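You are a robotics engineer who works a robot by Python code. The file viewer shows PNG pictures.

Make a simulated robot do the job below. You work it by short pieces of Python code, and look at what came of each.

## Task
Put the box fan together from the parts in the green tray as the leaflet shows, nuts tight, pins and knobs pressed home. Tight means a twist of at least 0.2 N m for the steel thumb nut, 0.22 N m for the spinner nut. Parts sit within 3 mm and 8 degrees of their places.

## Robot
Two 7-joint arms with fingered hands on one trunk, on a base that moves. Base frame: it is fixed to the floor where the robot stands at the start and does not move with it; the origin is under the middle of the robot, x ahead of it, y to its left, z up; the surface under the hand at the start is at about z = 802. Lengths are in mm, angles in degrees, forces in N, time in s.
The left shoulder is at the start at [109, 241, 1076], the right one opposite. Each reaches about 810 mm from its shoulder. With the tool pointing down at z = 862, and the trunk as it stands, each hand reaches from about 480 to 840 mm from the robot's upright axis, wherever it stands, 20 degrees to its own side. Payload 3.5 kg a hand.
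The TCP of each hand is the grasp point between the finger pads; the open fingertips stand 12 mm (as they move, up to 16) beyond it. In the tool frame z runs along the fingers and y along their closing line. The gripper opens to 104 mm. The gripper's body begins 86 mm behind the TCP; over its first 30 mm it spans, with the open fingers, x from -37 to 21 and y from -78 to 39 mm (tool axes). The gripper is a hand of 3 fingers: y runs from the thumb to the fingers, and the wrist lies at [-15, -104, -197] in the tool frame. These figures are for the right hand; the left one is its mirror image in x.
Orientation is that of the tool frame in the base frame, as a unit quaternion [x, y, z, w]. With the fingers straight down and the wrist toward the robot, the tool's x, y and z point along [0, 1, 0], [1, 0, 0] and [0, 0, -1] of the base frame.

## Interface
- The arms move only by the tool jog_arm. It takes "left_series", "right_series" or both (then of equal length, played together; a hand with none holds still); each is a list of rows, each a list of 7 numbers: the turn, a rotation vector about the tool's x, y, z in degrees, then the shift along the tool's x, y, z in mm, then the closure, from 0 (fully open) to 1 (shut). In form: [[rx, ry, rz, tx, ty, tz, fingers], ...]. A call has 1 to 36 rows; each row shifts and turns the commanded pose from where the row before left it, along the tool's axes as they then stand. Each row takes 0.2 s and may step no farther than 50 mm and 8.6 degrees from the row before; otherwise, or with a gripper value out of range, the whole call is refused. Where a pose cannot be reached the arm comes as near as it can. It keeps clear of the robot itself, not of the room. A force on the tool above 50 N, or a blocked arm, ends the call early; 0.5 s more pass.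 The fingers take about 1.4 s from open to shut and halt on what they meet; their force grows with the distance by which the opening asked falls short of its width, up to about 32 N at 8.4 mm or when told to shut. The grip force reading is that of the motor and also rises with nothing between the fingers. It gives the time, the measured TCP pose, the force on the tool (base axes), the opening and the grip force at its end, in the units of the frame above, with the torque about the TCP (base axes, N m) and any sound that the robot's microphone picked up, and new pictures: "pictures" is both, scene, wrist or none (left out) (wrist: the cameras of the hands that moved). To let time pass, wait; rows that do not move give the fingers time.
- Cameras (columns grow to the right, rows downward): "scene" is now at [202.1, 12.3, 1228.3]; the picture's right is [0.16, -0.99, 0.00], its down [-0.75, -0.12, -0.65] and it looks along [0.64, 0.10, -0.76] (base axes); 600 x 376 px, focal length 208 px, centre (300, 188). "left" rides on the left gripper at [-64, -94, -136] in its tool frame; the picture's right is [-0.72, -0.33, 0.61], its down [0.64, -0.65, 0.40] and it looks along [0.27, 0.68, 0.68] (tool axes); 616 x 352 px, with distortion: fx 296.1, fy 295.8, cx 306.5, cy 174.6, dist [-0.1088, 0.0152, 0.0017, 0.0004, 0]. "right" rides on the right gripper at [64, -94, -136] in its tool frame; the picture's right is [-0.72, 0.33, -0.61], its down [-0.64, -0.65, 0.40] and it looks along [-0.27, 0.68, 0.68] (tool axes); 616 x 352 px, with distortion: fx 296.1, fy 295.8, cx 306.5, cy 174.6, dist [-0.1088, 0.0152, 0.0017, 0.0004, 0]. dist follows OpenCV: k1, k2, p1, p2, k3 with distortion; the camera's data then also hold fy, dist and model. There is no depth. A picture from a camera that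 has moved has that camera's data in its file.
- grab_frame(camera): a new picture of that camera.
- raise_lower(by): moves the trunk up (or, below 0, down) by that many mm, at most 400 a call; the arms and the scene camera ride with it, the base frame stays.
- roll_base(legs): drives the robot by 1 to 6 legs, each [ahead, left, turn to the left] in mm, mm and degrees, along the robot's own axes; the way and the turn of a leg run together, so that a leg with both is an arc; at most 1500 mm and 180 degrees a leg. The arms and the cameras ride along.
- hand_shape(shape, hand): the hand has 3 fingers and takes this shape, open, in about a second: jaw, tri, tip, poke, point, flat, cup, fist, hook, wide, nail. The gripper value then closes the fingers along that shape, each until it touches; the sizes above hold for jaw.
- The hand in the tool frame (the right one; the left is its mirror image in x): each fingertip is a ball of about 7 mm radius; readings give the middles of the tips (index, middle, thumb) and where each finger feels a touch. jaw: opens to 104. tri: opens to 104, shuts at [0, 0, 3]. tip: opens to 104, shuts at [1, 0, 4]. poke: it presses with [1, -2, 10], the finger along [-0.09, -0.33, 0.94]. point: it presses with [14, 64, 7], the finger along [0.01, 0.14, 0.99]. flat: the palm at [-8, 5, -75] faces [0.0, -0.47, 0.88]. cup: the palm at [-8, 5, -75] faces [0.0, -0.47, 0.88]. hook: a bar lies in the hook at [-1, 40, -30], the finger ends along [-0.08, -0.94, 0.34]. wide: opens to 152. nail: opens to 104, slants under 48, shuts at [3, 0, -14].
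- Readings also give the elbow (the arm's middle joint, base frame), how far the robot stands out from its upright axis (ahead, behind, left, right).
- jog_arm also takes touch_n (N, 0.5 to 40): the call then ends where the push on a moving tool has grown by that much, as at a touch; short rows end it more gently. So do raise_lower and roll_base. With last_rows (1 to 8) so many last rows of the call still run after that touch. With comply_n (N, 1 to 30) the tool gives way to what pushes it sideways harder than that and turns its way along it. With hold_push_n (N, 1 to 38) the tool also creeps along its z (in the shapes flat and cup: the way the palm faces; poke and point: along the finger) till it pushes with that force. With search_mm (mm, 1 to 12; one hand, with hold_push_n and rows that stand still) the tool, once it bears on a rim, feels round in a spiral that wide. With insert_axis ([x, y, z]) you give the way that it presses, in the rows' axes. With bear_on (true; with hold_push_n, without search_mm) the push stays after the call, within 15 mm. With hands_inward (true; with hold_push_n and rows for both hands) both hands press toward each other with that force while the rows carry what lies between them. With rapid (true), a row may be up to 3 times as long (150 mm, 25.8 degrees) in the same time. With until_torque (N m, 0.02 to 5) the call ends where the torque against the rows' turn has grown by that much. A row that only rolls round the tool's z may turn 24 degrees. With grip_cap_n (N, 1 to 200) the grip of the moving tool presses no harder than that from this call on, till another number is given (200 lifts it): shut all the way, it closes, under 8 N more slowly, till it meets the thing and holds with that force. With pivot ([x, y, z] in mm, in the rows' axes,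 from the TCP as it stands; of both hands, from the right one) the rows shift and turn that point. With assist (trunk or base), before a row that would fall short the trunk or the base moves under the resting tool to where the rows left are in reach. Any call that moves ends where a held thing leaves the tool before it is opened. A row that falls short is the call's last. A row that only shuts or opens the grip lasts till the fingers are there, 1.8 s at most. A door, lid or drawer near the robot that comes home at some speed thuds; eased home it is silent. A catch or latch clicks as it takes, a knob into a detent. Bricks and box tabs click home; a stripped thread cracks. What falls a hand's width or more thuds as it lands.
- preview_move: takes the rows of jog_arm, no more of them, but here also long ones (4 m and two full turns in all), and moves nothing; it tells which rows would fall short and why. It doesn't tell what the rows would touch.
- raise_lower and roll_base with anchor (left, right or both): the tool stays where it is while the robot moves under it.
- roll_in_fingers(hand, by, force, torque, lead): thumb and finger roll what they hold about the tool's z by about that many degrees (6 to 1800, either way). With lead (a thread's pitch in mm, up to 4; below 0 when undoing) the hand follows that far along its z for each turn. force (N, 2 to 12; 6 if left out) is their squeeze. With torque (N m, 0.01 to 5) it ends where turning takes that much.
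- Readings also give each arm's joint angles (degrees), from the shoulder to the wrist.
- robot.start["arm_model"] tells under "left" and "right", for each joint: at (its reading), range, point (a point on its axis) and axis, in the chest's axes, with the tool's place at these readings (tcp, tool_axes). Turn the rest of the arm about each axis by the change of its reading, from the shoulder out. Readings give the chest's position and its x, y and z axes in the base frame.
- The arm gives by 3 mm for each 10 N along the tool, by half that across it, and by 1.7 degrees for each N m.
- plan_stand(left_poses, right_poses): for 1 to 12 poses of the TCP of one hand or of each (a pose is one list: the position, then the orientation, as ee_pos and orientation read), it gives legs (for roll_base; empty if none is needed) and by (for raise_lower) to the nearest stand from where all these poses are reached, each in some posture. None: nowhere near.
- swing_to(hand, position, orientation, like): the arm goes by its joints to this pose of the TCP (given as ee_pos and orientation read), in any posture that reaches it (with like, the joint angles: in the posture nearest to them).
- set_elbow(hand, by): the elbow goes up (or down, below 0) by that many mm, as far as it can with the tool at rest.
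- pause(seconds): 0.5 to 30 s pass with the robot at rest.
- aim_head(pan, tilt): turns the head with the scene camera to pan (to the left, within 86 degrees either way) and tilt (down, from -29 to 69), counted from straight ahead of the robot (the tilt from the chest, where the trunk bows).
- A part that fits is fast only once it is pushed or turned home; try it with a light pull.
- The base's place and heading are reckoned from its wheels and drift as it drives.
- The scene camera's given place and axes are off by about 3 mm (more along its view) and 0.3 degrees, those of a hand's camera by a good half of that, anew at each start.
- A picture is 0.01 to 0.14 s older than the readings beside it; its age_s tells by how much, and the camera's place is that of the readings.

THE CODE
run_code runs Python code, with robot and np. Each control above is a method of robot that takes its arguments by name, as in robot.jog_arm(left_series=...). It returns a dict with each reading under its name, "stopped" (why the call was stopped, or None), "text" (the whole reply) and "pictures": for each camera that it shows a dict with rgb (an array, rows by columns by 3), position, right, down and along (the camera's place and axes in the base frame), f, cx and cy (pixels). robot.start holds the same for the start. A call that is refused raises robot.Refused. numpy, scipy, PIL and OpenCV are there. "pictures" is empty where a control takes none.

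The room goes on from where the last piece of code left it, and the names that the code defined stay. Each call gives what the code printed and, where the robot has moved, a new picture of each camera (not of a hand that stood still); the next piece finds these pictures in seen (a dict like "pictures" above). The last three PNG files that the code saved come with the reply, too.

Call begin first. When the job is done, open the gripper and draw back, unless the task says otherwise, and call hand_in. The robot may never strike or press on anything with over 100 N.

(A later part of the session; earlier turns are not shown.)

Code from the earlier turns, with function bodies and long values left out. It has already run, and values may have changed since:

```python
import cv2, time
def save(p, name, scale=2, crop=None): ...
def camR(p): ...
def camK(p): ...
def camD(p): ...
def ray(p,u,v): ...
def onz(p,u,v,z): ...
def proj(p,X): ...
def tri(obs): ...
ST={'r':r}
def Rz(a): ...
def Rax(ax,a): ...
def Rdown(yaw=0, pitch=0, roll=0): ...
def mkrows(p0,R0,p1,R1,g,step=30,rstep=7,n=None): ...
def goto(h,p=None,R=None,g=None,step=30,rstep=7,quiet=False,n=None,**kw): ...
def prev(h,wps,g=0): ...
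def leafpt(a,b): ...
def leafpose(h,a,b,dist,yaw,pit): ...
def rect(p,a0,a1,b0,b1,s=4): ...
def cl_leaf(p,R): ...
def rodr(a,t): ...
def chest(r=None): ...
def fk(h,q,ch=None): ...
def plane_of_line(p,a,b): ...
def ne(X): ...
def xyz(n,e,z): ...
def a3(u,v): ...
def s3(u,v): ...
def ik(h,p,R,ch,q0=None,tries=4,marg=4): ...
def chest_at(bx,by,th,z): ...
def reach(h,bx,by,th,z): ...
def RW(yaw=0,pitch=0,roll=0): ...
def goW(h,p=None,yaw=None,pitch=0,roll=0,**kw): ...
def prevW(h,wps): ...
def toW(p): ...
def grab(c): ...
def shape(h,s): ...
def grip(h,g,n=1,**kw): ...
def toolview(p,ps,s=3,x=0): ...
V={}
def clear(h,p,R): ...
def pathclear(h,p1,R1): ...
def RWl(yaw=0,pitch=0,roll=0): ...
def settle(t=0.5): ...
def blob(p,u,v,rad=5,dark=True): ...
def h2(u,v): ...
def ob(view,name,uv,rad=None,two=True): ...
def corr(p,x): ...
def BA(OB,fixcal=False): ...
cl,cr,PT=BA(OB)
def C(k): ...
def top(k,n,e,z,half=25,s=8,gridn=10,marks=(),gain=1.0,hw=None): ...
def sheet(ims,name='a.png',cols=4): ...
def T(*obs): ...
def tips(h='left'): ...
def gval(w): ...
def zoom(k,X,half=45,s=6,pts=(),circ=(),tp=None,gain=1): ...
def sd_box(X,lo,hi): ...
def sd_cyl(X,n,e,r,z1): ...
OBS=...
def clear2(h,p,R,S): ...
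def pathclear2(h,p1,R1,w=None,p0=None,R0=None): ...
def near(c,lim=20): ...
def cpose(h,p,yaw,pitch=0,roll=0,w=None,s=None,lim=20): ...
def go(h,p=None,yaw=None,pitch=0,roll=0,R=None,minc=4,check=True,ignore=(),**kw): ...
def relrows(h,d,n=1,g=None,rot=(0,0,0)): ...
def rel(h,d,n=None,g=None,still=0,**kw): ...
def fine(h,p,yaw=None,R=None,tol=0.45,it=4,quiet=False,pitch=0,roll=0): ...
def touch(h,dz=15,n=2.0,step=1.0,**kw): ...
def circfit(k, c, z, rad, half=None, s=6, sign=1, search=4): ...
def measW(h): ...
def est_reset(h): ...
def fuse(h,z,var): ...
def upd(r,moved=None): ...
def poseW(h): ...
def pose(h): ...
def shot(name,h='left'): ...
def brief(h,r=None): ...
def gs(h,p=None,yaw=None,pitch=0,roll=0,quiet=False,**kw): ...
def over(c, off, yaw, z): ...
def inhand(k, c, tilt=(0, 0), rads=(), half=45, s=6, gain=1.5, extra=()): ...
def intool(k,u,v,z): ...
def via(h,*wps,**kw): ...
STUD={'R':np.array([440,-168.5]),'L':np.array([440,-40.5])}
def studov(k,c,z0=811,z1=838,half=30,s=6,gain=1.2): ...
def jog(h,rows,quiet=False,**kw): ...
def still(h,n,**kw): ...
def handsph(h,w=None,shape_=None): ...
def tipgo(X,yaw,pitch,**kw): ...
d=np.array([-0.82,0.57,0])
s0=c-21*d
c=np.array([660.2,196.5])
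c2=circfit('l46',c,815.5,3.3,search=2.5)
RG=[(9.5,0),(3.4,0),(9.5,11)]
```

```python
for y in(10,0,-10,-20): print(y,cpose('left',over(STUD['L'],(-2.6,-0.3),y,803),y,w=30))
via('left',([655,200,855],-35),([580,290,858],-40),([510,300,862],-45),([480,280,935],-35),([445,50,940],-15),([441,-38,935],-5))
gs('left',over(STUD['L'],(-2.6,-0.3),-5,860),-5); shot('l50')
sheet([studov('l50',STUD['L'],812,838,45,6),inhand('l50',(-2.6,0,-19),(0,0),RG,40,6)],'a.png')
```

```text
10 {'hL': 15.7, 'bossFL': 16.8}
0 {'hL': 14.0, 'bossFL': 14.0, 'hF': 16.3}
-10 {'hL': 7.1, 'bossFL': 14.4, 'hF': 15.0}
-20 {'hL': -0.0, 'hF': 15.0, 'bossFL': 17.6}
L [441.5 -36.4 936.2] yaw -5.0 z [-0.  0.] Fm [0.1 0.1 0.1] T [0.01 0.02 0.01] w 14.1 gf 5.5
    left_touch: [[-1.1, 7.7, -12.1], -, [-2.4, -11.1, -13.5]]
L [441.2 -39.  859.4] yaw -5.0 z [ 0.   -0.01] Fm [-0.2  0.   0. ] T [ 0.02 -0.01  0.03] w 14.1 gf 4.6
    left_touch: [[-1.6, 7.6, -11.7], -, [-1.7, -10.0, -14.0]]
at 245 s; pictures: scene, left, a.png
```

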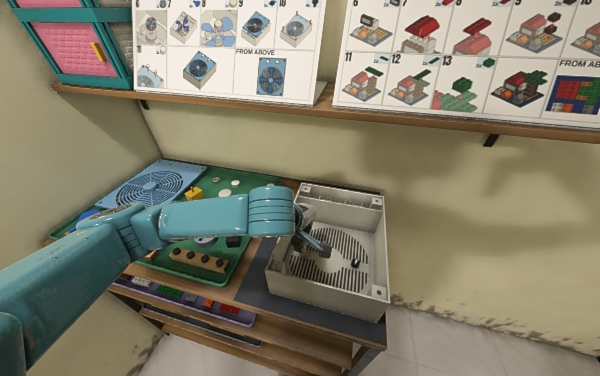

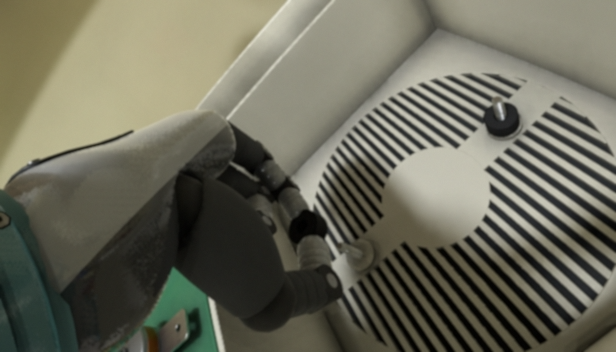

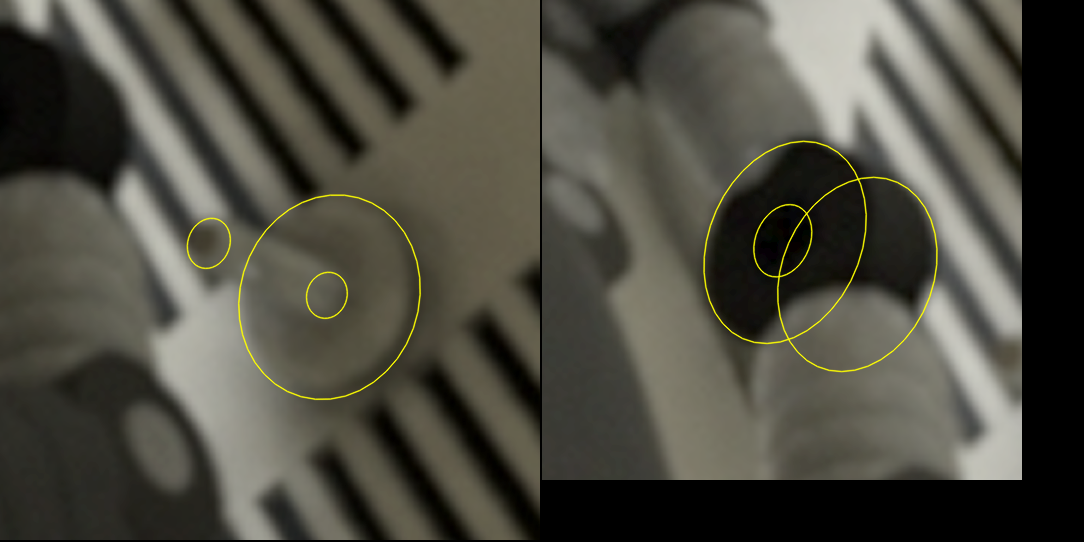

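```python
STUD['L']=np.array([440.5,-40.3])
gs('left',over(STUD['L'],(-2.6,-0.2),-3,834),-3)
r=still('left',10,hold_push_n=3,search_mm=3); settle(); brief('left'); shot('l51')
sheet([zoom('l51',[*STUD['L'],830],45,6,gain=2)],'a.png',4)
```

```text
L [440.6 -38.2 834.5] yaw -3.1 z [-0.  0.] Fm [-0.1 -0.4  0.1] T [0.01 0.   0.  ] w 14.1 gf 4.9
    left_touch: [[-2.5, 7.7, -12.0], -, [-2.0, -9.8, -14.3]]
L [440.5 -36.7 800.7] yaw -3.1 z [-0.  0.] Fm [-0.3  0.1  1.6] T [-0.   -0.05 -0.02] w 14.1 gf 4.8
    left_touch: [[-2.9, 7.9, -10.8], -, [-1.5, -10.4, -11.8]] | the left tool went since the first touch: [-0.6, 0.9, 0.2]
L [440.5 -36.7 800.7] yaw -3.1 z [-0.  0.] Fm [-2.5 -0.6  3. ] T [-0.    0.02 -0.01] w 14.1 gf 5.6
    left_touch: [[-3.4, 8.9, -10.8], -, [-2.3, -9.7, -13.6]]
at 268 s; pictures: scene, left, a.png
```

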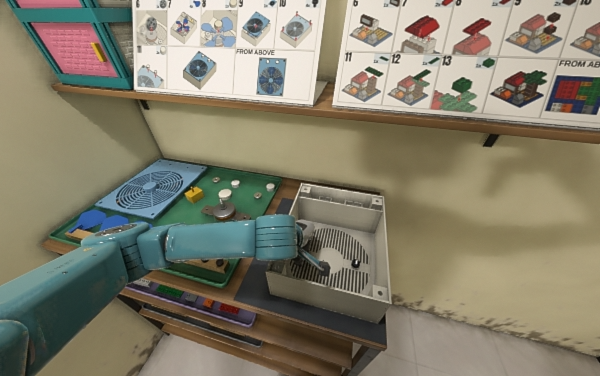

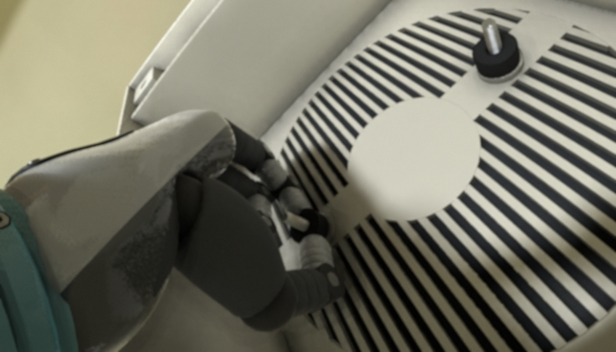

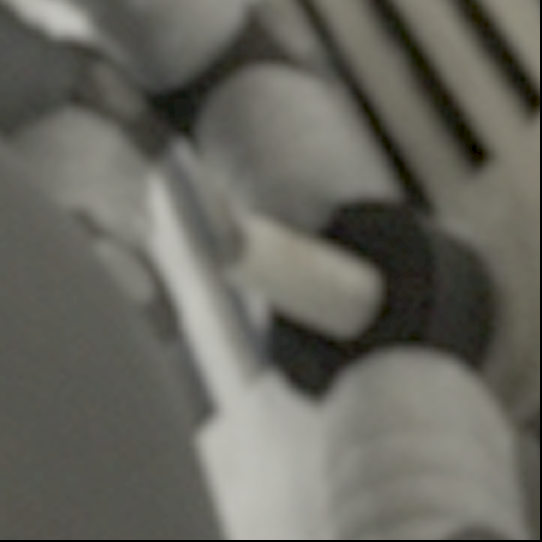

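```python
jog('left',[[0,0,0,0,0,0,g] for g in (0.82,0.76,0.70,0.70)])
rel('left',[0,0,60],n=5,still=2); shot('l52')
via('left',([445,-38,940],-5),([470,150,950],-10))
shape('left','tri'); print(ST['r']['left_fingertips']); grip('left',0.42); print(ST['r']['left_fingertips']); grip('left',0.15); print(ST['r']['left_fingertips'])
gs('left',[500,235,930],0); shot('l53')
M=np.array([500.05,219.25])
mc=lambda z,r:(*M,z,r)
sheet([zoom(k,[*M,845],h,300/h,circ=[mc(804.3,32),mc(823,32),mc(862,32),mc(862,8),mc(880,6),mc(897,3)],gain=1.2) for k,h in(('l6',80),('l10',110),('l21',120),('l53',100),('l9',100),('l8',80))],'a.png',3)
```

```text
L [439.9 -37.1 801.8] yaw -3.1 z [-0.  0.] Fm [-0.2 -0.1  0.4] T [-0.02 -0.02 -0.01] w 30.0 gf 0.1
L [440.6 -36.6 862.2] yaw -3.1 z [-0.  0.] Fm [-0.   0.7 -0. ] T [ 0.   -0.02  0.03] w 30.0 gf 0.1
L [469.7 148.7 948.2] yaw -10.3 z [0. 0.] Fm [-0.1  0.   0.2] T [ 0.02 -0.02  0.  ] w 30.0 gf 0.1
[[-8.1, 56.1, 3.7], [9.5, 51.6, 3.6], [-1.0, -57.6, 2.6]]
L [469.7 148.7 948.2] yaw -10.3 z [ 0. -0.] Fm [-0.   0.1  0. ] T [0.02 0.01 0.03] w 59.0 gf 0.1
[[-9.4, 36.5, 4.5], [8.6, 37.0, 4.1], [-0.7, -36.3, 4.0]]
L [469.7 148.7 948.2] yaw -10.3 z [ 0. -0.] Fm [-0.1 -0.2 -0.2] T [ 0.05 -0.01  0.01] w 88.2 gf 0.1
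[[-7.7, 51.5, 3.8], [8.4, 50.5, 4.2], [-0.2, -51.6, 2.8]]
L [501.1 235.7 931.4] yaw 0.5 z [-0.  0.] Fm [ 0.2 -0.3 -0.3] T [-0.02 -0.01 -0.01] w 88.5 gf 0.1
at 280 s; pictures: scene, left, a.png
```

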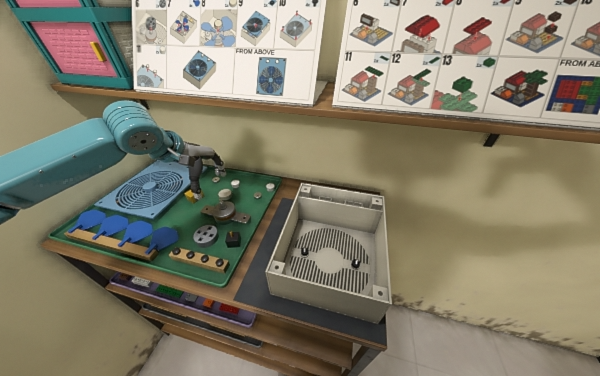

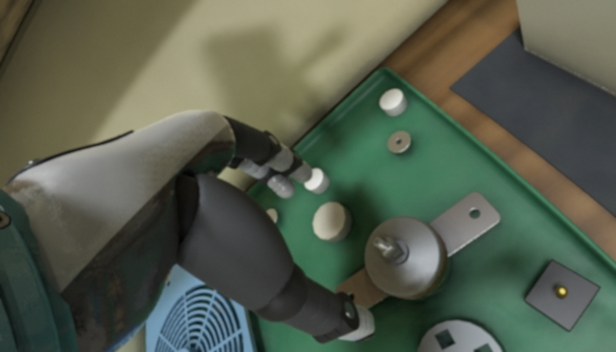

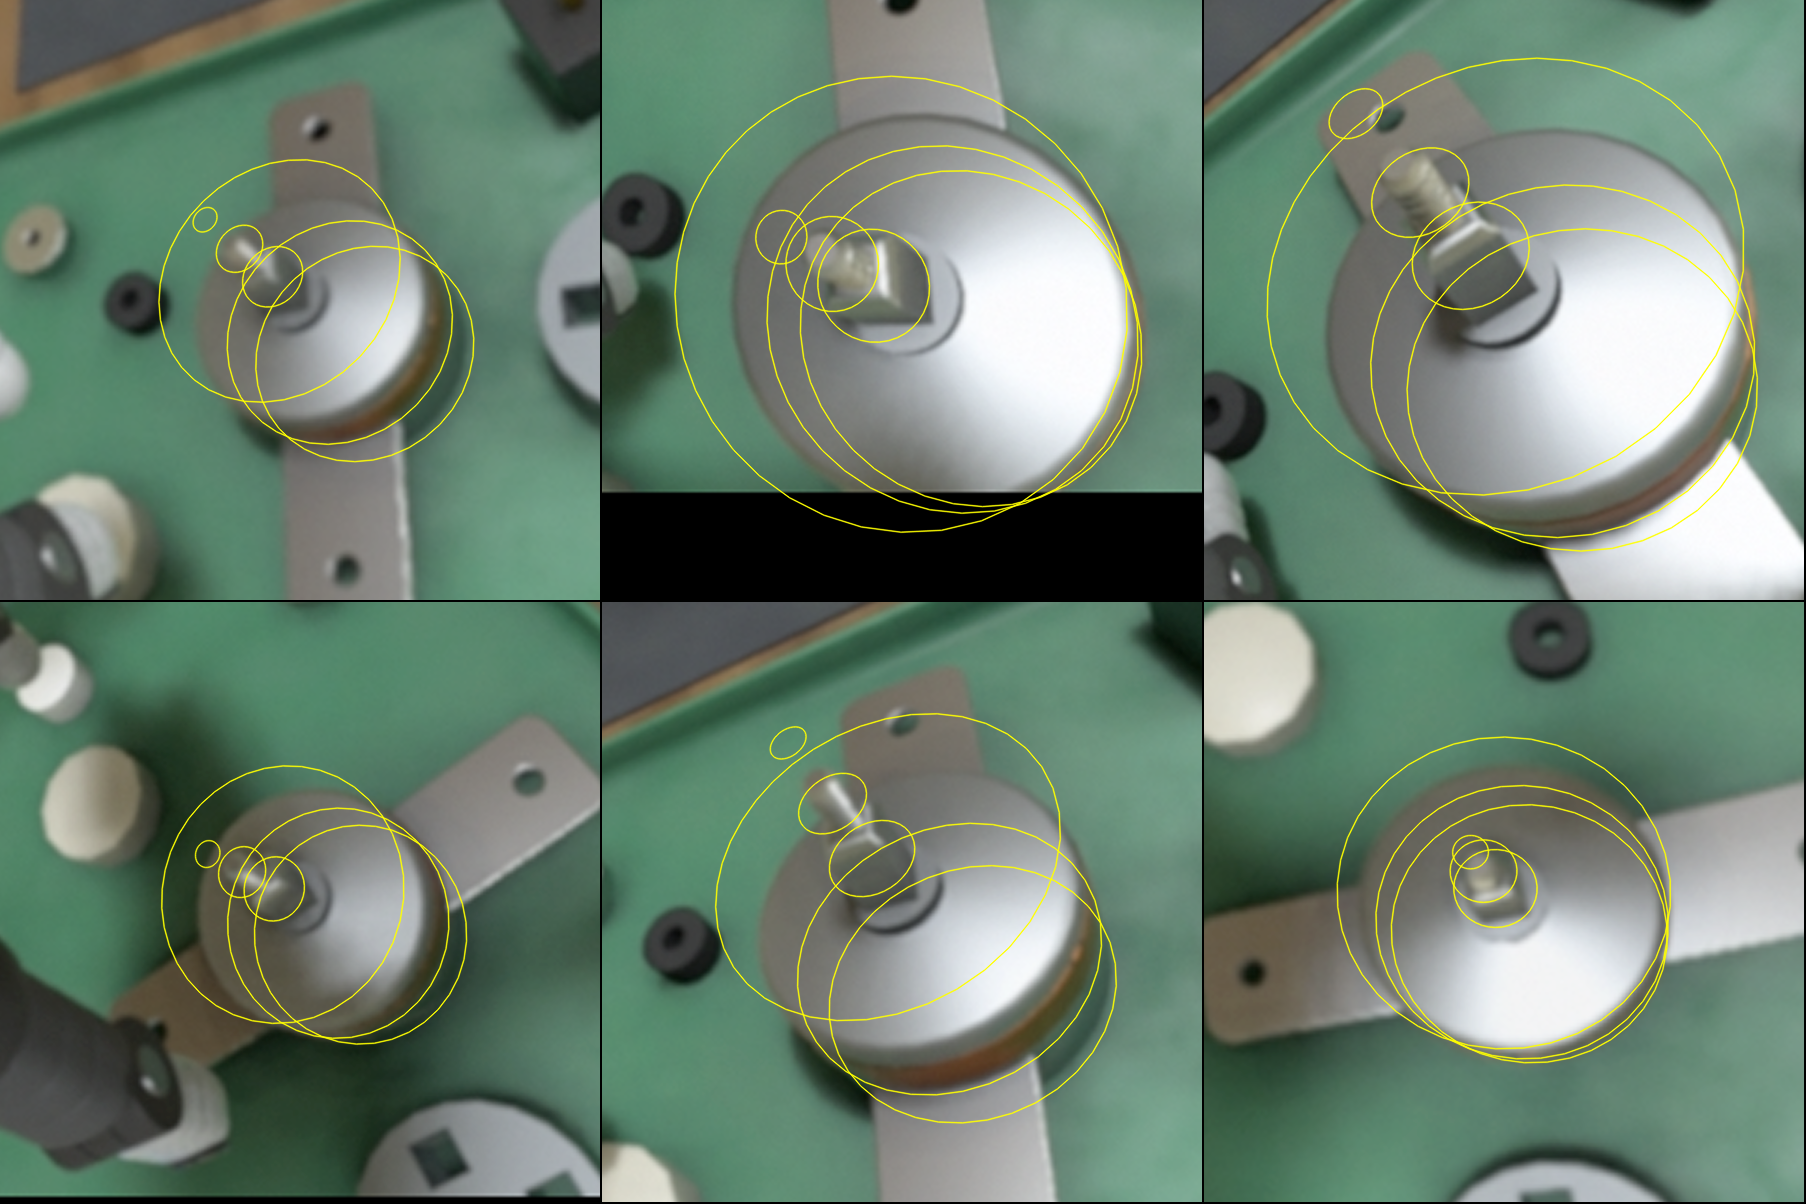

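```python
for k in('l6','l7','l8','l9','l10','l21','l24','l53'):
    o=[]
    for nm in('mL','mR'):
        u,v=proj(C(k),PT[nm])[0]
        o.append(circfit(k,PT[nm][:2],822,3.6,search=3) if 10<u<606 and 10<v<342 else None)
    print(k,o)
sheet([zoom(k,[*M,845],h,250/h,circ=[mc(804.3,31),mc(842,31),mc(846,9),mc(867,6),mc(883,3)],gain=1.2) for k,h in(('l6',70),('l21',110),('l9',90))],'a.png',3)
OBS['motor']=('c',500,219,32,845); OBS['shaft']=('c',500,219,7,885)
print(cpose('left',[*M,833],-1,w=80))
```

```text
l6 [array([501.39, 283.53]), array([499.07, 156.01])]
l7 [array([501.55, 283.37]), None]
l8 [array([501.05, 283.7 ]), array([498.9 , 155.17])]
l9 [array([501.39, 283.03]), array([499.4 , 153.01])]
l10 [None, array([498.07, 154.34])]
l21 [None, array([498.73, 153.67])]
l24 [None, array([498.4 , 154.67])]
l53 [array([500.72, 283.37]), array([498.9 , 154.84])]
{'hub': -2.8, 'motor': 8.0, 'shaft': 13.6}
at 280 s; pictures: a.png
```

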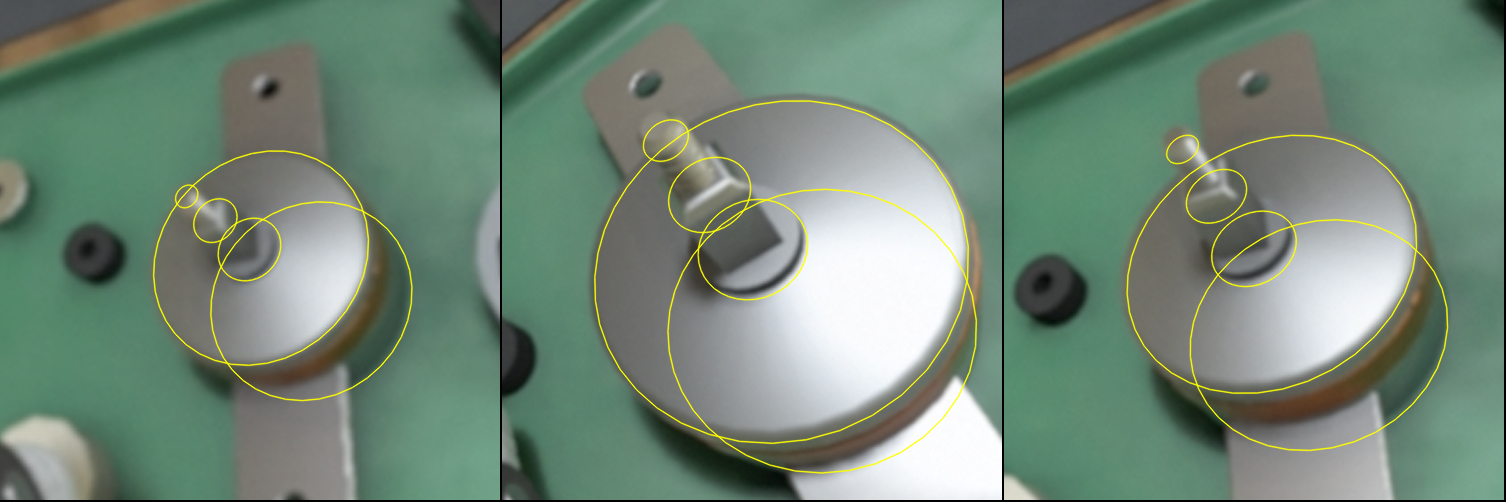

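```python
_hs3=handsph
def handsph(h,w=None,shape_=None): return _hs3(h,w,shape_)
M=np.array([499.9,219.0])
for y in(15,25,30): print(y,cpose('left',[*M,831],y,w=78))
gs('left',[*M,905],25,g=gval(79),quiet=True)
gs('left',[*M,860],25,quiet=True); shot('l54')
gs('left',[*M,831],25,minc=2,touch_n=4); shot('l55')
grip('left',1.0,grip_cap_n=22); still('left',3); print(ST['r']['left_fingertips']); shot('l56')
rel('left',[0,0,20],n=5,still=3); shot('l57')
sheet([top(k,500,190,822+dz,45,4,hw=65) for k,dz in(('l55',0),('l56',0),('l57',20))],'a.png',3)
```

```text
15 {'hub': 1.6, 'motor': 7.1, 'shaft': 11.9, 'spin': 17.1}
25 {'motor': 7.1, 'hub': 8.7, 'shaft': 11.9, 'black': 13.9, 'spin': 16.9}
30 {'motor': 7.1, 'black': 11.1, 'shaft': 11.9, 'hub': 12.9, 'spin': 18.0}
L [500.4 218.5 831. ] yaw 25.1 z [-0.  0.] Fm [ 0.1 -0.   0.1] T [ 0.   -0.01 -0.01] w 79.1 gf 0.0
L [500.3 218.5 830.8] yaw 25.2 z [-0.  0.] Fm [0.1 0.2 0. ] T [0.01 0.   0.07] w 52.9 gf 22.1
    left_touch: [[-7.8, 29.8, 3.4], [7.1, 31.5, 3.7], [0.4, -32.3, 3.6]]
L [500.3 218.5 830.8] yaw 25.2 z [-0.  0.] Fm [-0.5  0.4  0.2] T [ 0.01 -0.01  0.06] w 52.3 gf 21.9
    left_touch: [[-8.1, 29.4, 3.6], [7.0, 30.8, 4.4], [-0.2, -32.1, 2.8]]
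[[-8.9, 34.5, 3.6], [9.2, 35.5, 4.0], [-0.1, -36.3, 3.0]]
L [500.2 218.5 850.7] yaw 25.1 z [-0.  0.] Fm [-0.1 -0.  -5.4] T [ 0.   -0.03  0.01] w 52.1 gf 22.1
    left_touch: [[-8.1, 29.9, 3.5], [7.5, 31.4, 4.0], [-1.4, -32.4, 2.6]]
at 289 s; pictures: scene, left, a.png
```

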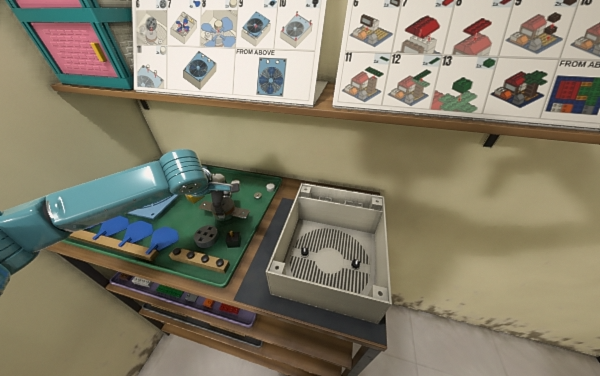

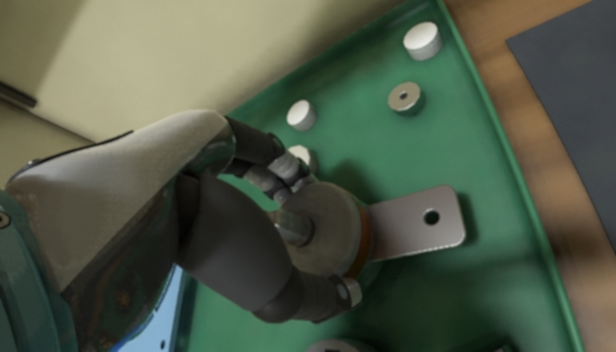

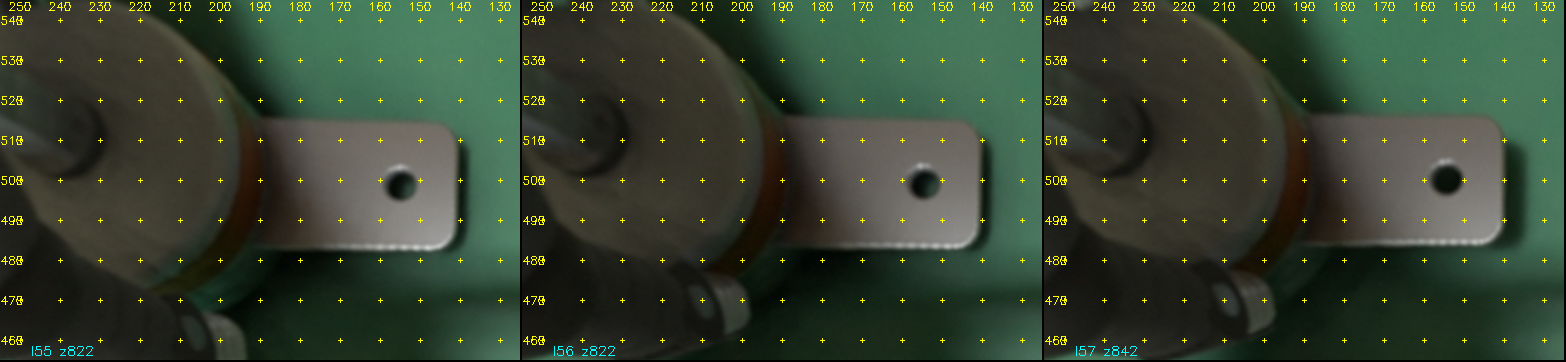

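```python
del OBS['motor'],OBS['shaft']
via('left',([500,219,900],25),([470,205,960],25),([440,50,962],25),([440,-104,960],25))
gs('left',[440.3,-104.5,885],25); shot('l58')
def edgefit(k,z,p0,p1,w=3,n=20,sign=0):
    # subpixel edge points along the segment p0-p1 (n,e) in the plane z
    p=C(k); g=p['rgb'].astype(np.float32); p0,p1=np.array(p0,float),np.array(p1,float); d=(p1-p0)/np.linalg.norm(p1-p0); nn=np.array([-d[1],d[0]]); s=np.arange(-w,w,0.05); out=[]
    for t in np.linspace(0,1,n):
        X=(p0+(p1-p0)*t)+s[:,None]*nn; uv=proj(p,np.c_[X,np.full(len(s),z)]).astype(np.float32); v=cv2.remap(g,uv[:,:1].copy(),uv[:,1:].copy(),cv2.INTER_CUBIC)[:,0,:]
        v=cv2.GaussianBlur(v,(1,0),sigmaX=0.01,sigmaY=8); gr=np.gradient(v,axis=0); gr=np.linalg.norm(gr,axis=1) if sign==0 else sign*gr.sum(1); out.append(X[gr.argmax()])
    out=np.array(out); a=(out-p0)@d; b=(out-p0)@nn; m=np.ones(n,bool)
    for it in range(3): f=np.polyfit(a[m],b[m],1); rr=b-np.polyval(f,a); m=np.abs(rr)<=max(0.1,2*np.std(rr[m]))
    L=np.linalg.norm(p1-p0); return p0+nn*f[1],p1+nn*np.polyval(f,L),round(float(np.degrees(np.arctan(f[0]))),2),round(float(rr[m].std()),2)
for k,z in(('l55',822),('l56',822),('l57',842)):
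    print(k,edgefit(k,z,(515,148),(515,186)),edgefit(k,z,(483.5,148),(483.5,186)),circfit(k,(499.5,154.7),z,3.7))
P=V['l58']['tcp'][0]; z=P[2]-8.8
print(edgefit('l58',z,(P[0]+15.5,P[1]-70),(P[0]+15.5,P[1]-33)),edgefit('l58',z,(P[0]-16,P[1]-70),(P[0]-16,P[1]-33)),circfit('l58',(P[0],P[1]-64),z,3.7))
sheet([top('l58',P[0],P[1]-45,z,40,6,hw=50,gain=1.5),top('l58',P[0],P[1],z+20.5,40,6,marks=[(P[0],P[1],31.5)],gain=1.8),top('l57',500.2,218.5,862.5,40,6,marks=[(500.2,218.5,31.5)],gain=1.8)],'a.png',3)
```

```text
L [ 441.2 -104.6  958.7] yaw 24.8 z [-0.  0.] Fm [ 0.1  0.6 -5.2] T [-0.01  0.02 -0.02] w 51.6 gf 22.4
    left_touch: [[-6.9, 29.4, 4.5], [8.6, 30.9, 3.8], [0.9, -32.2, 3.6]]
L [ 439.7 -104.5  884.7] yaw 24.9 z [0. 0.] Fm [-0.   0.1 -5.2] T [ 0.02 -0.02 -0.01] w 51.8 gf 21.2
    left_touch: [[-7.2, 30.1, 4.5], [7.8, 30.6, 4.2], [0.1, -32.3, 2.5]]
l55 (array([514.34, 148.  ]), array([515.42, 186.  ]), -1.63, 0.07) (array([482.56, 148.  ]), array([482.62, 186.  ]), -0.1, 0.06) [498.53 154.73]
l56 (array([514.84, 148.  ]), array([515.78, 186.  ]), -1.41, 0.11) (array([482.94, 148.  ]), array([483.01, 186.  ]), -0.11, 0.06) [498.87 154.4 ]
l57 (array([516.1, 148. ]), array([516.39, 186.  ]), -0.44, 0.19) (array([483.97, 148.  ]), array([483.43, 186.  ]), 0.81, 0.05) [500.03 154.4 ]
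(array([ 454.47, -174.5 ]), array([ 455.07, -137.5 ]), -0.94, 0.17) (array([ 422.12, -174.5 ]), array([ 422.67, -137.5 ]), -0.85, 0.47) [ 438.46 -168.97]
at 296 s; pictures: scene, left, a.png
```

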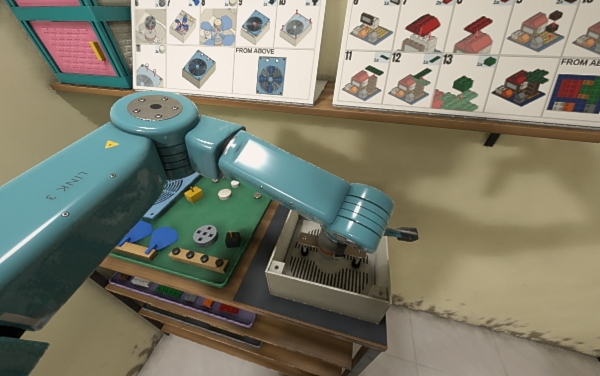

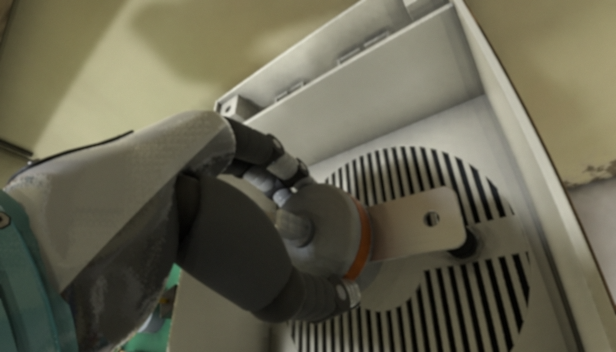

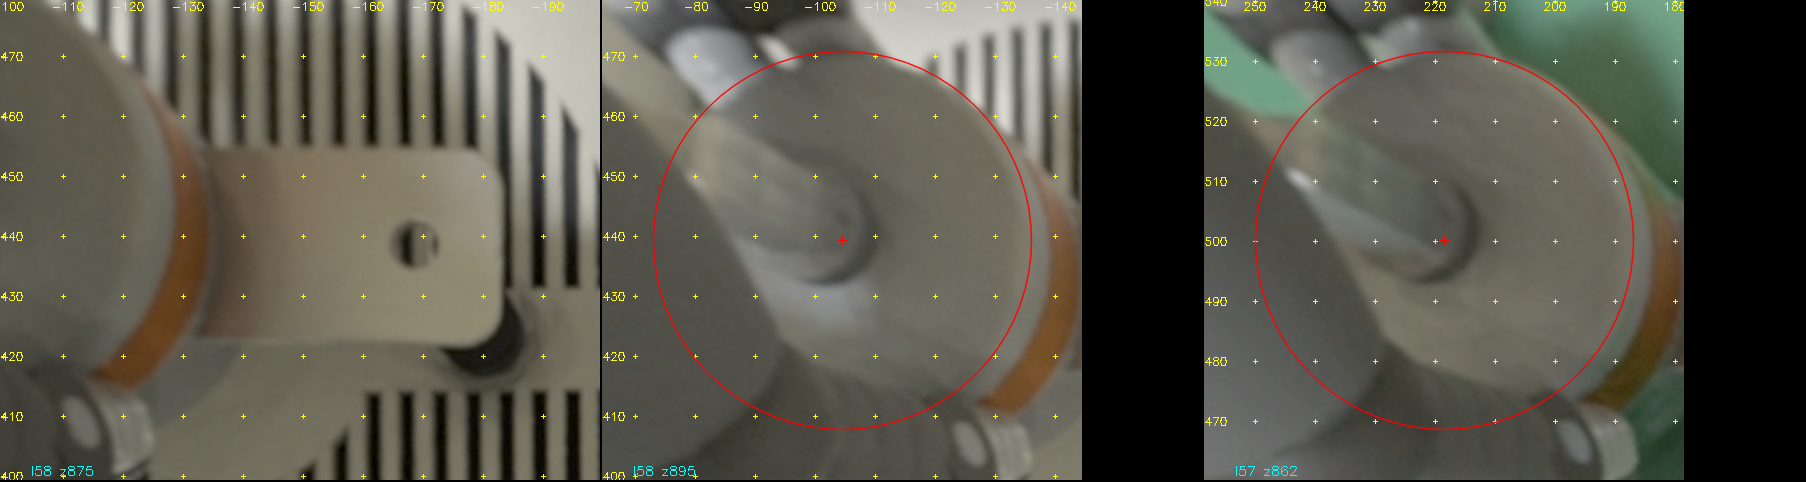

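```python
def flange(k):
    P=V[k]['tcp'][0]; z=P[2]-8.8; a=edgefit(k,z,(P[0]+15.5,P[1]-70),(P[0]+15.5,P[1]-33)); b=edgefit(k,z,(P[0]-16,P[1]-70),(P[0]-16,P[1]-33)); print(P,a,b); return P,z
gs('left',[440.5,-104.4,856],25.8); shot('l59'); P,z=flange('l59')
sheet([top('l59',P[0],P[1]-55,z,30,8,hw=40,gain=1.5,marks=[(*STUD['R'],3.7)]),zoom('l59',[*STUD['R'],838],45,5,circ=[(*STUD['R'],822.5,9.5),(*STUD['R'],838,3)],gain=1.5)],'a.png',3)
```

```text
L [ 440.2 -104.4  855.8] yaw 25.8 z [-0. -0.] Fm [-0.2 -0.3 -5.3] T [0.02 0.06 0.03] w 51.8 gf 22.1
    left_touch: [[-7.3, 29.9, 4.0], [7.8, 31.6, 3.3], [0.2, -32.6, 2.7]]
[ 439.97 -104.41  855.35] (array([ 456.25, -174.41]), array([ 456.15, -137.41]), 0.15, 0.08) (array([ 423.9 , -174.41]), array([ 422.91, -137.41]), 1.54, 0.13)
at 298 s; pictures: scene, left, a.png
```

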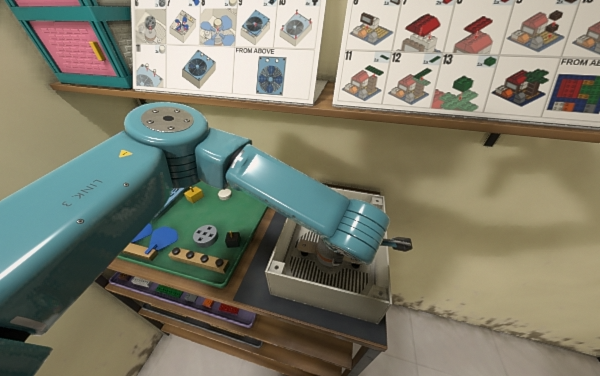

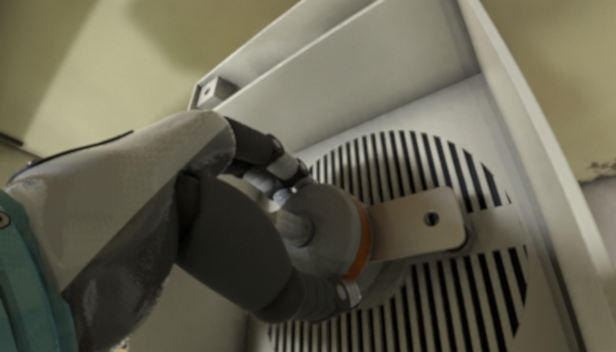

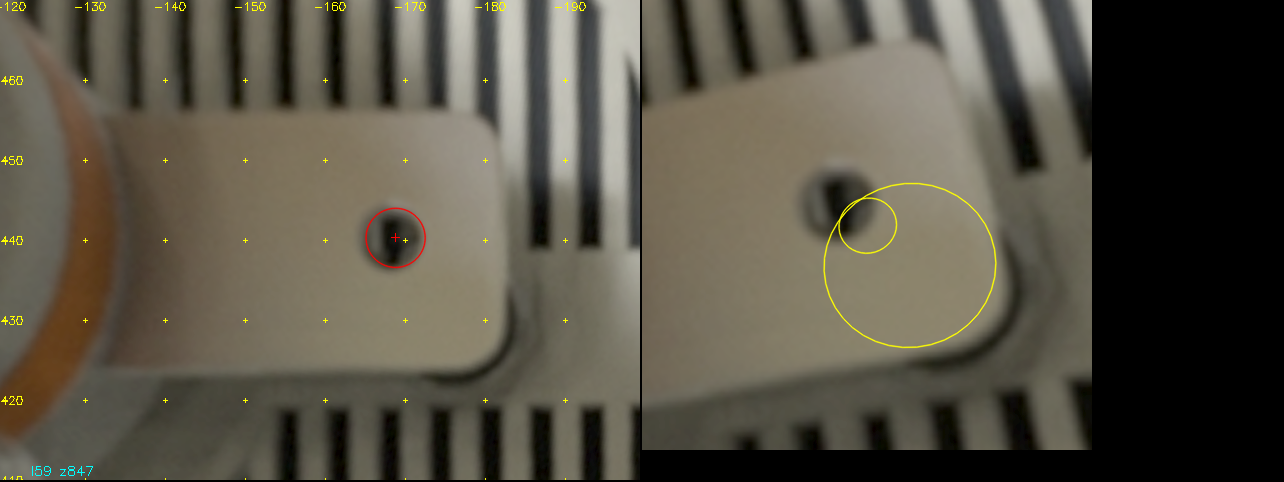

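```python
r=touch('left',24,3,0.7); settle(); brief('left'); shot('l60')
sheet([zoom('l60',[*STUD['R'],835],45,6,circ=[(*STUD['R'],838,3)],gain=1.5)],'a.png',3)
```

```text
L [ 439.8 -104.   850.7] yaw 25.8 z [-0.  0.] F [-0.3  0.2 -4.7] T [ 0.01 -0.02  0.01] w 51.8 gf 22.0 STOP stopped in row 13 (left hand): the force on the tool changed by as much as 
    left_touch: [[-6.2, 29.7, 4.1], [7.9, 31.2, 3.2], [-0.2, -31.4, 2.5]]
L [ 439.8 -104.   850.7] yaw 25.8 z [-0.  0.] Fm [ 0.1  0.3 -5. ] T [-0.01 -0.03  0.01] w 51.8 gf 21.8
    left_touch: [[-6.9, 29.8, 3.9], [8.2, 30.8, 3.3], [0.1, -31.7, 3.2]]
at 301 s; pictures: scene, left, a.png
```

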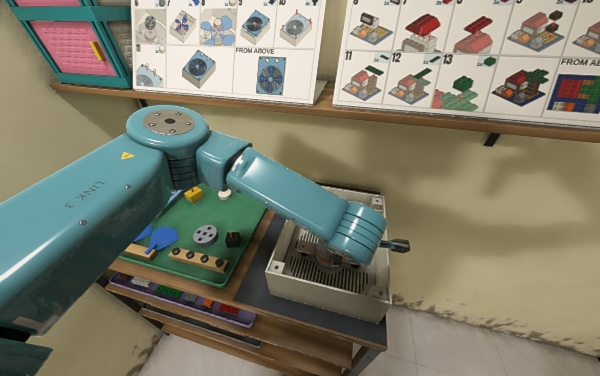

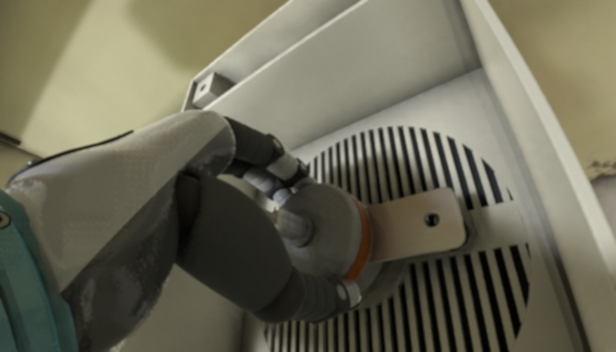

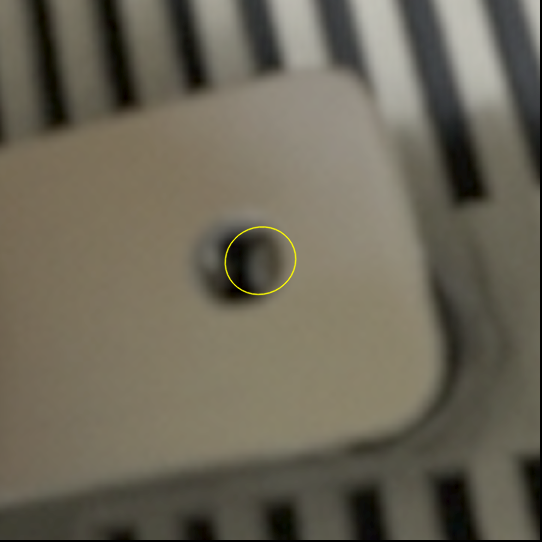

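```python
rel('left',[0,0,-1.5],n=2,still=4); shot('l61')
rel('left',[0,0,-1.5],n=2,still=4); shot('l62')
sheet([zoom(k,[*STUD['R'],835],45,6,circ=[(*STUD['R'],838,3)],gain=1.5) for k in('l61','l62')],'a.png',3)
```

```text
L [ 439.6 -103.7  849.2] yaw 25.8 z [-0. -0.] Fm [-0.2  0.3 -0.8] T [0.01 0.02 0.  ] w 51.8 gf 21.6
    left_touch: [[-6.7, 29.3, 3.6], [7.8, 30.5, 4.4], [0.1, -31.6, 3.1]]
L [ 439.6 -103.9  847.6] yaw 25.8 z [-0. -0.] Fm [-0.2  0.3  2.3] T [ 0.01  0.04 -0.01] w 51.8 gf 21.7
    left_touch: [[-6.5, 30.1, 4.0], [8.6, 30.2, 3.8], [0.0, -32.2, 3.0]]
at 304 s; pictures: scene, a.png
```

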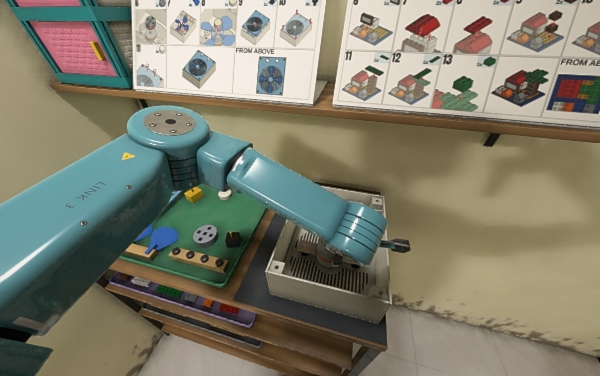

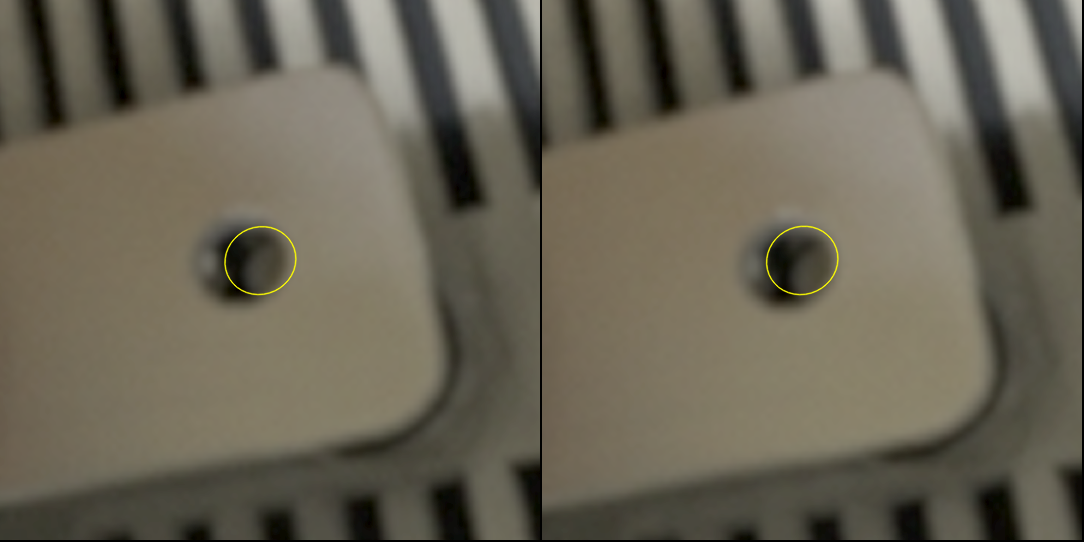

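```python
rel('left',[0,0,5],n=2,quiet=True); rel('left',[-0.7,-1.3,0],still=2)
r=touch('left',24,3,0.7); settle(); brief('left'); shot('l63')
sheet([zoom(k,[*STUD['R'],835],45,6,circ=[(*STUD['R'],838,3)],gain=1.5) for k in('l63',)],'a.png',3)
```

```text
L [ 439.1 -105.5  852.9] yaw 25.8 z [-0. -0.] Fm [ 0.1 -0.  -5.5] T [ 0.01  0.03 -0.01] w 51.8 gf 21.7
    left_touch: [[-7.0, 30.5, 3.7], [8.1, 30.7, 3.7], [-0.1, -32.7, 3.5]]
L [ 439.1 -105.6  834.7] yaw 25.8 z [-0.  0.] F [ 0.4 -0.1 -5.9] T [-0.01 -0.03  0.03] w 51.8 gf 21.9 STOP stopped in row 29 (left hand): the force on the tool changed by as much as 
    left_touch: [[-6.9, 29.7, 3.4], [7.9, 30.1, 3.9], [-0.1, -31.3, 3.2]]
L [ 439.1 -105.6  834.7] yaw 25.8 z [-0.  0.] Fm [ 0.4 -0.1 -5.3] T [ 0.01 -0.01  0.01] w 51.8 gf 21.7
    left_touch: [[-7.6, 30.7, 3.8], [7.8, 31.3, 3.6], [-0.1, -31.8, 3.0]]
at 312 s; pictures: scene, left, a.png
```

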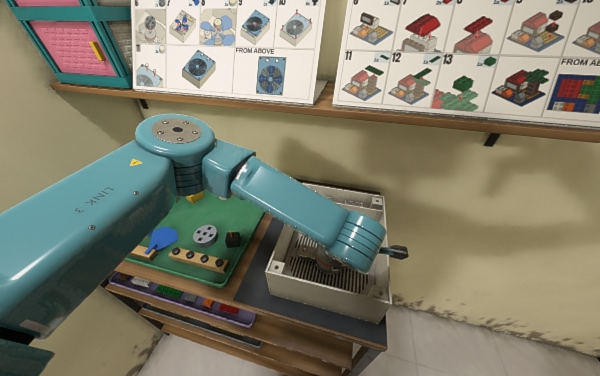

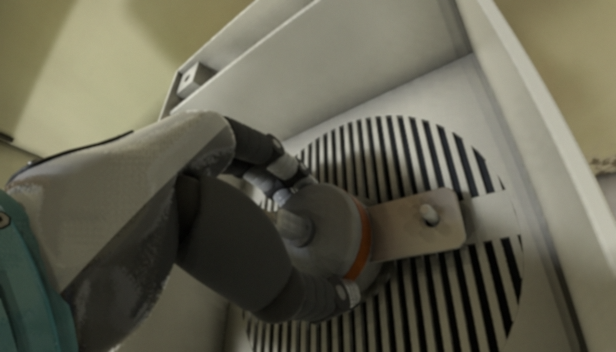

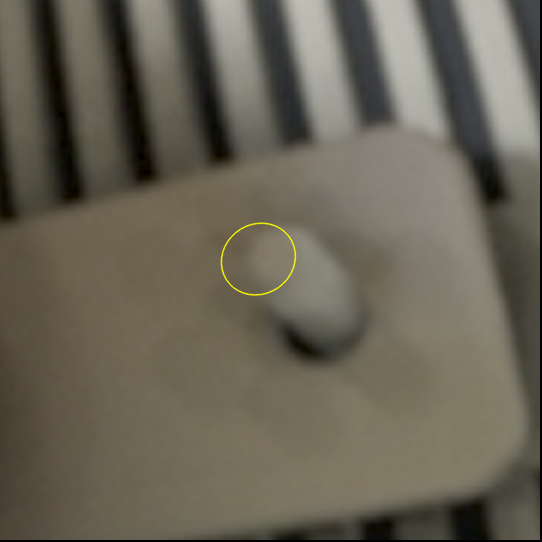

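```python
rel('left',[0,0,-2.2],n=2,still=3)
jog('left',[[0,0,0,0,0,0,g] for g in np.linspace(0.5,gval(80),5)]); still('left',2,quiet=True)
rel('left',[0,0,85],n=8,still=2); shot('l64')
shape('left','nail'); grip('left',0.62,quiet=True)
OBS['motor']=('c',440,-105,32,848); OBS['shaft']=('c',440,-105,7,890)
gs('left',[480,-20,935],-5); shot('l65')
gs('left',[470,-60,935],-70); shot('l66')
sheet([top(k,440,-105,825.5,40,4,hw=90,gain=1.3,marks=[(*STUD['R'],3.7),(*STUD['L'],3.7)]) for k in('l64','l65','l66')],'a.png',2)
```

```text
L [ 438.9 -105.6  833. ] yaw 25.8 z [0. 0.] Fm [0.8 0.7 1.5] T [ 0.02 -0.02  0.05] w 51.8 gf 22.2
    left_touch: [[-7.4, 29.6, 4.2], [8.1, 30.7, 4.2], [-0.2, -32.2, 3.0]]
L [ 438.9 -105.6  833. ] yaw 25.8 z [0. 0.] Fm [ 0.   0.1 -0.4] T [0.   0.   0.03] w 80.0 gf 0.1
L [ 438.9 -105.8  918.2] yaw 25.8 z [0. 0.] Fm [-0.4 -0.1  0.3] T [ 0.01  0.   -0.03] w 80.2 gf 0.0
L [479.9 -19.3 935.3] yaw -4.7 z [0. 0.] Fm [ 0.2  0.1 -0.2] T [ 0.   -0.01  0.  ] w 39.6 gf 0.1
L [470.5 -60.3 935. ] yaw -70.2 z [ 0.   -0.01] Fm [0.2 0.1 0.2] T [ 0.   -0.02  0.01] w 39.6 gf 0.1
at 326 s; pictures: scene, left, a.png
```

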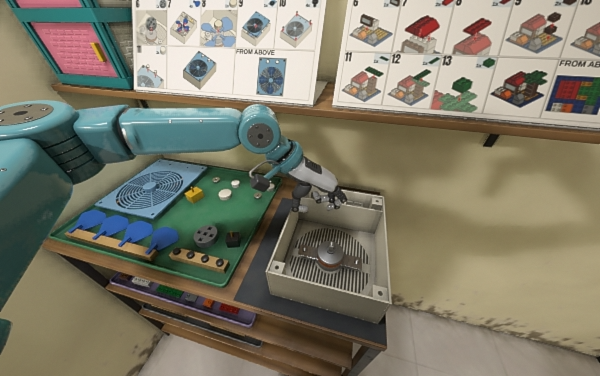

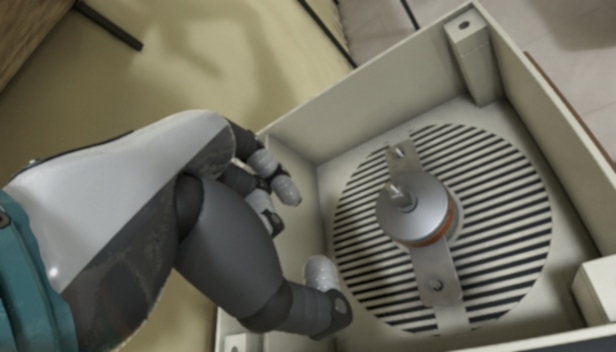

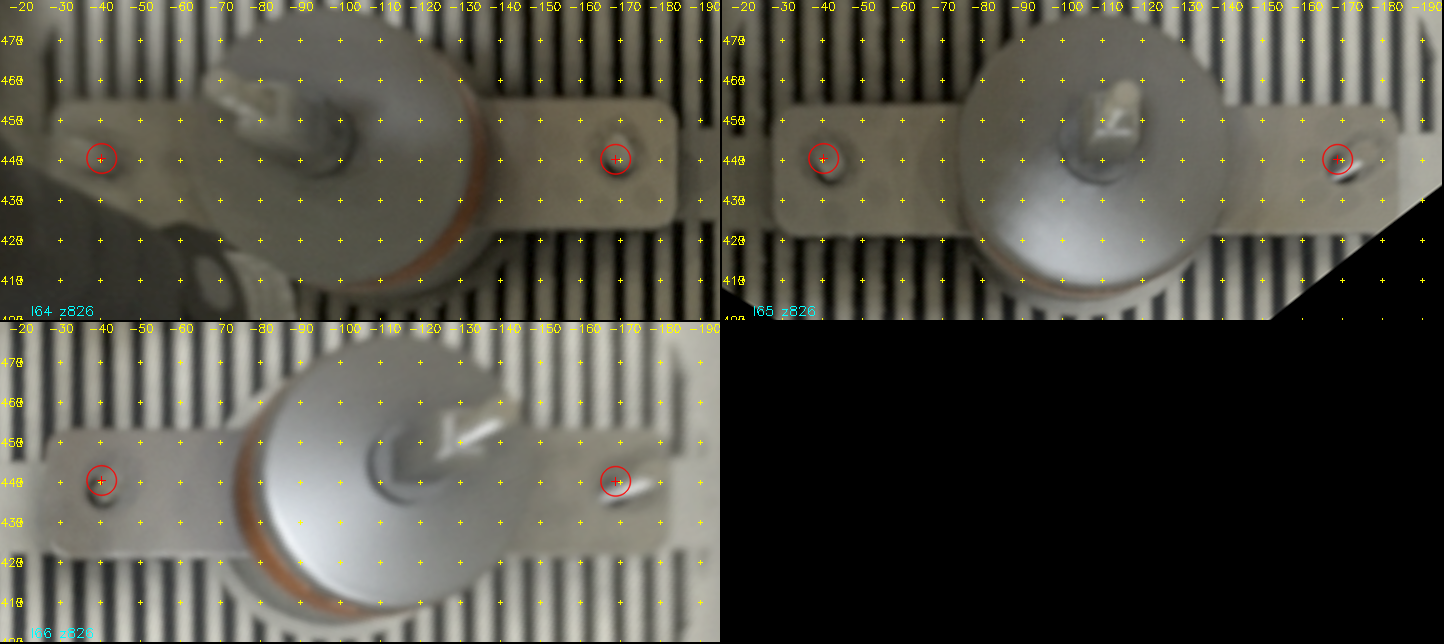

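```python
HOLE={'hFL':(341.1,-7),'hFR':(341.5,-202.2),'hBL':(587.4,-6.8),'hBR':(586.9,-202)}
def vis(k,X,m=12):
    u,v=proj(C(k),X)[0]; c=(np.array(X)-C(k)['position'])@C(k)['along']
    if not(m<u<616-m and m<v<352-m and c>30): return False
    return not ((u<355 and v>105 and not(u>260 and v<150+ (u-260)*0.6)))
for k in('l1','l2','l3','l4','l5','l26','l27','l29','l50','l52','l58','l63','l64','l65','l66'):
    o={}
    for nm,c in HOLE.items():
        u,v=proj(C(k),[*c,900])[0]
        if 12<u<604 and 12<v<340 and (u>345 or v<105): o[nm]=np.round(circfit(k,c,900,4.6,search=5)-c,1)
    print(k,o)
sheet([zoom(k,[606,162.5,815],40,6,circ=[(606.2,162.5,819,12.6),(606.2,162.5,804.3,12.6)],gain=1.3) for k in('l38','l43','l49')],'a.png',3)
```

```text
l1 {'hFL': array([-0.1, -0.1]), 'hBR': array([ 0.1, -0.4])}
l2 {}
l3 {'hFR': array([ 0.3, -0.7])}
l4 {'hBR': array([2.1, 1.3])}
l5 {'hFL': array([-0.2,  0.8]), 'hFR': array([-0.1,  0.9])}
l26 {'hFR': array([ 0.9, -1.1])}
l27 {'hBR': array([-1.1,  1.1])}
l29 {'hFR': array([-0.4, -1.6]), 'hBR': array([-2.9, -1.1])}
l50 {}
l52 {}
l58 {}
l63 {'hBL': array([-3.1, -2.2])}
l64 {'hBR': array([-0.7, -1.4])}
l65 {}
l66 {'hFR': array([-0.4, -0.4])}
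at 326 s; pictures: a.png
```

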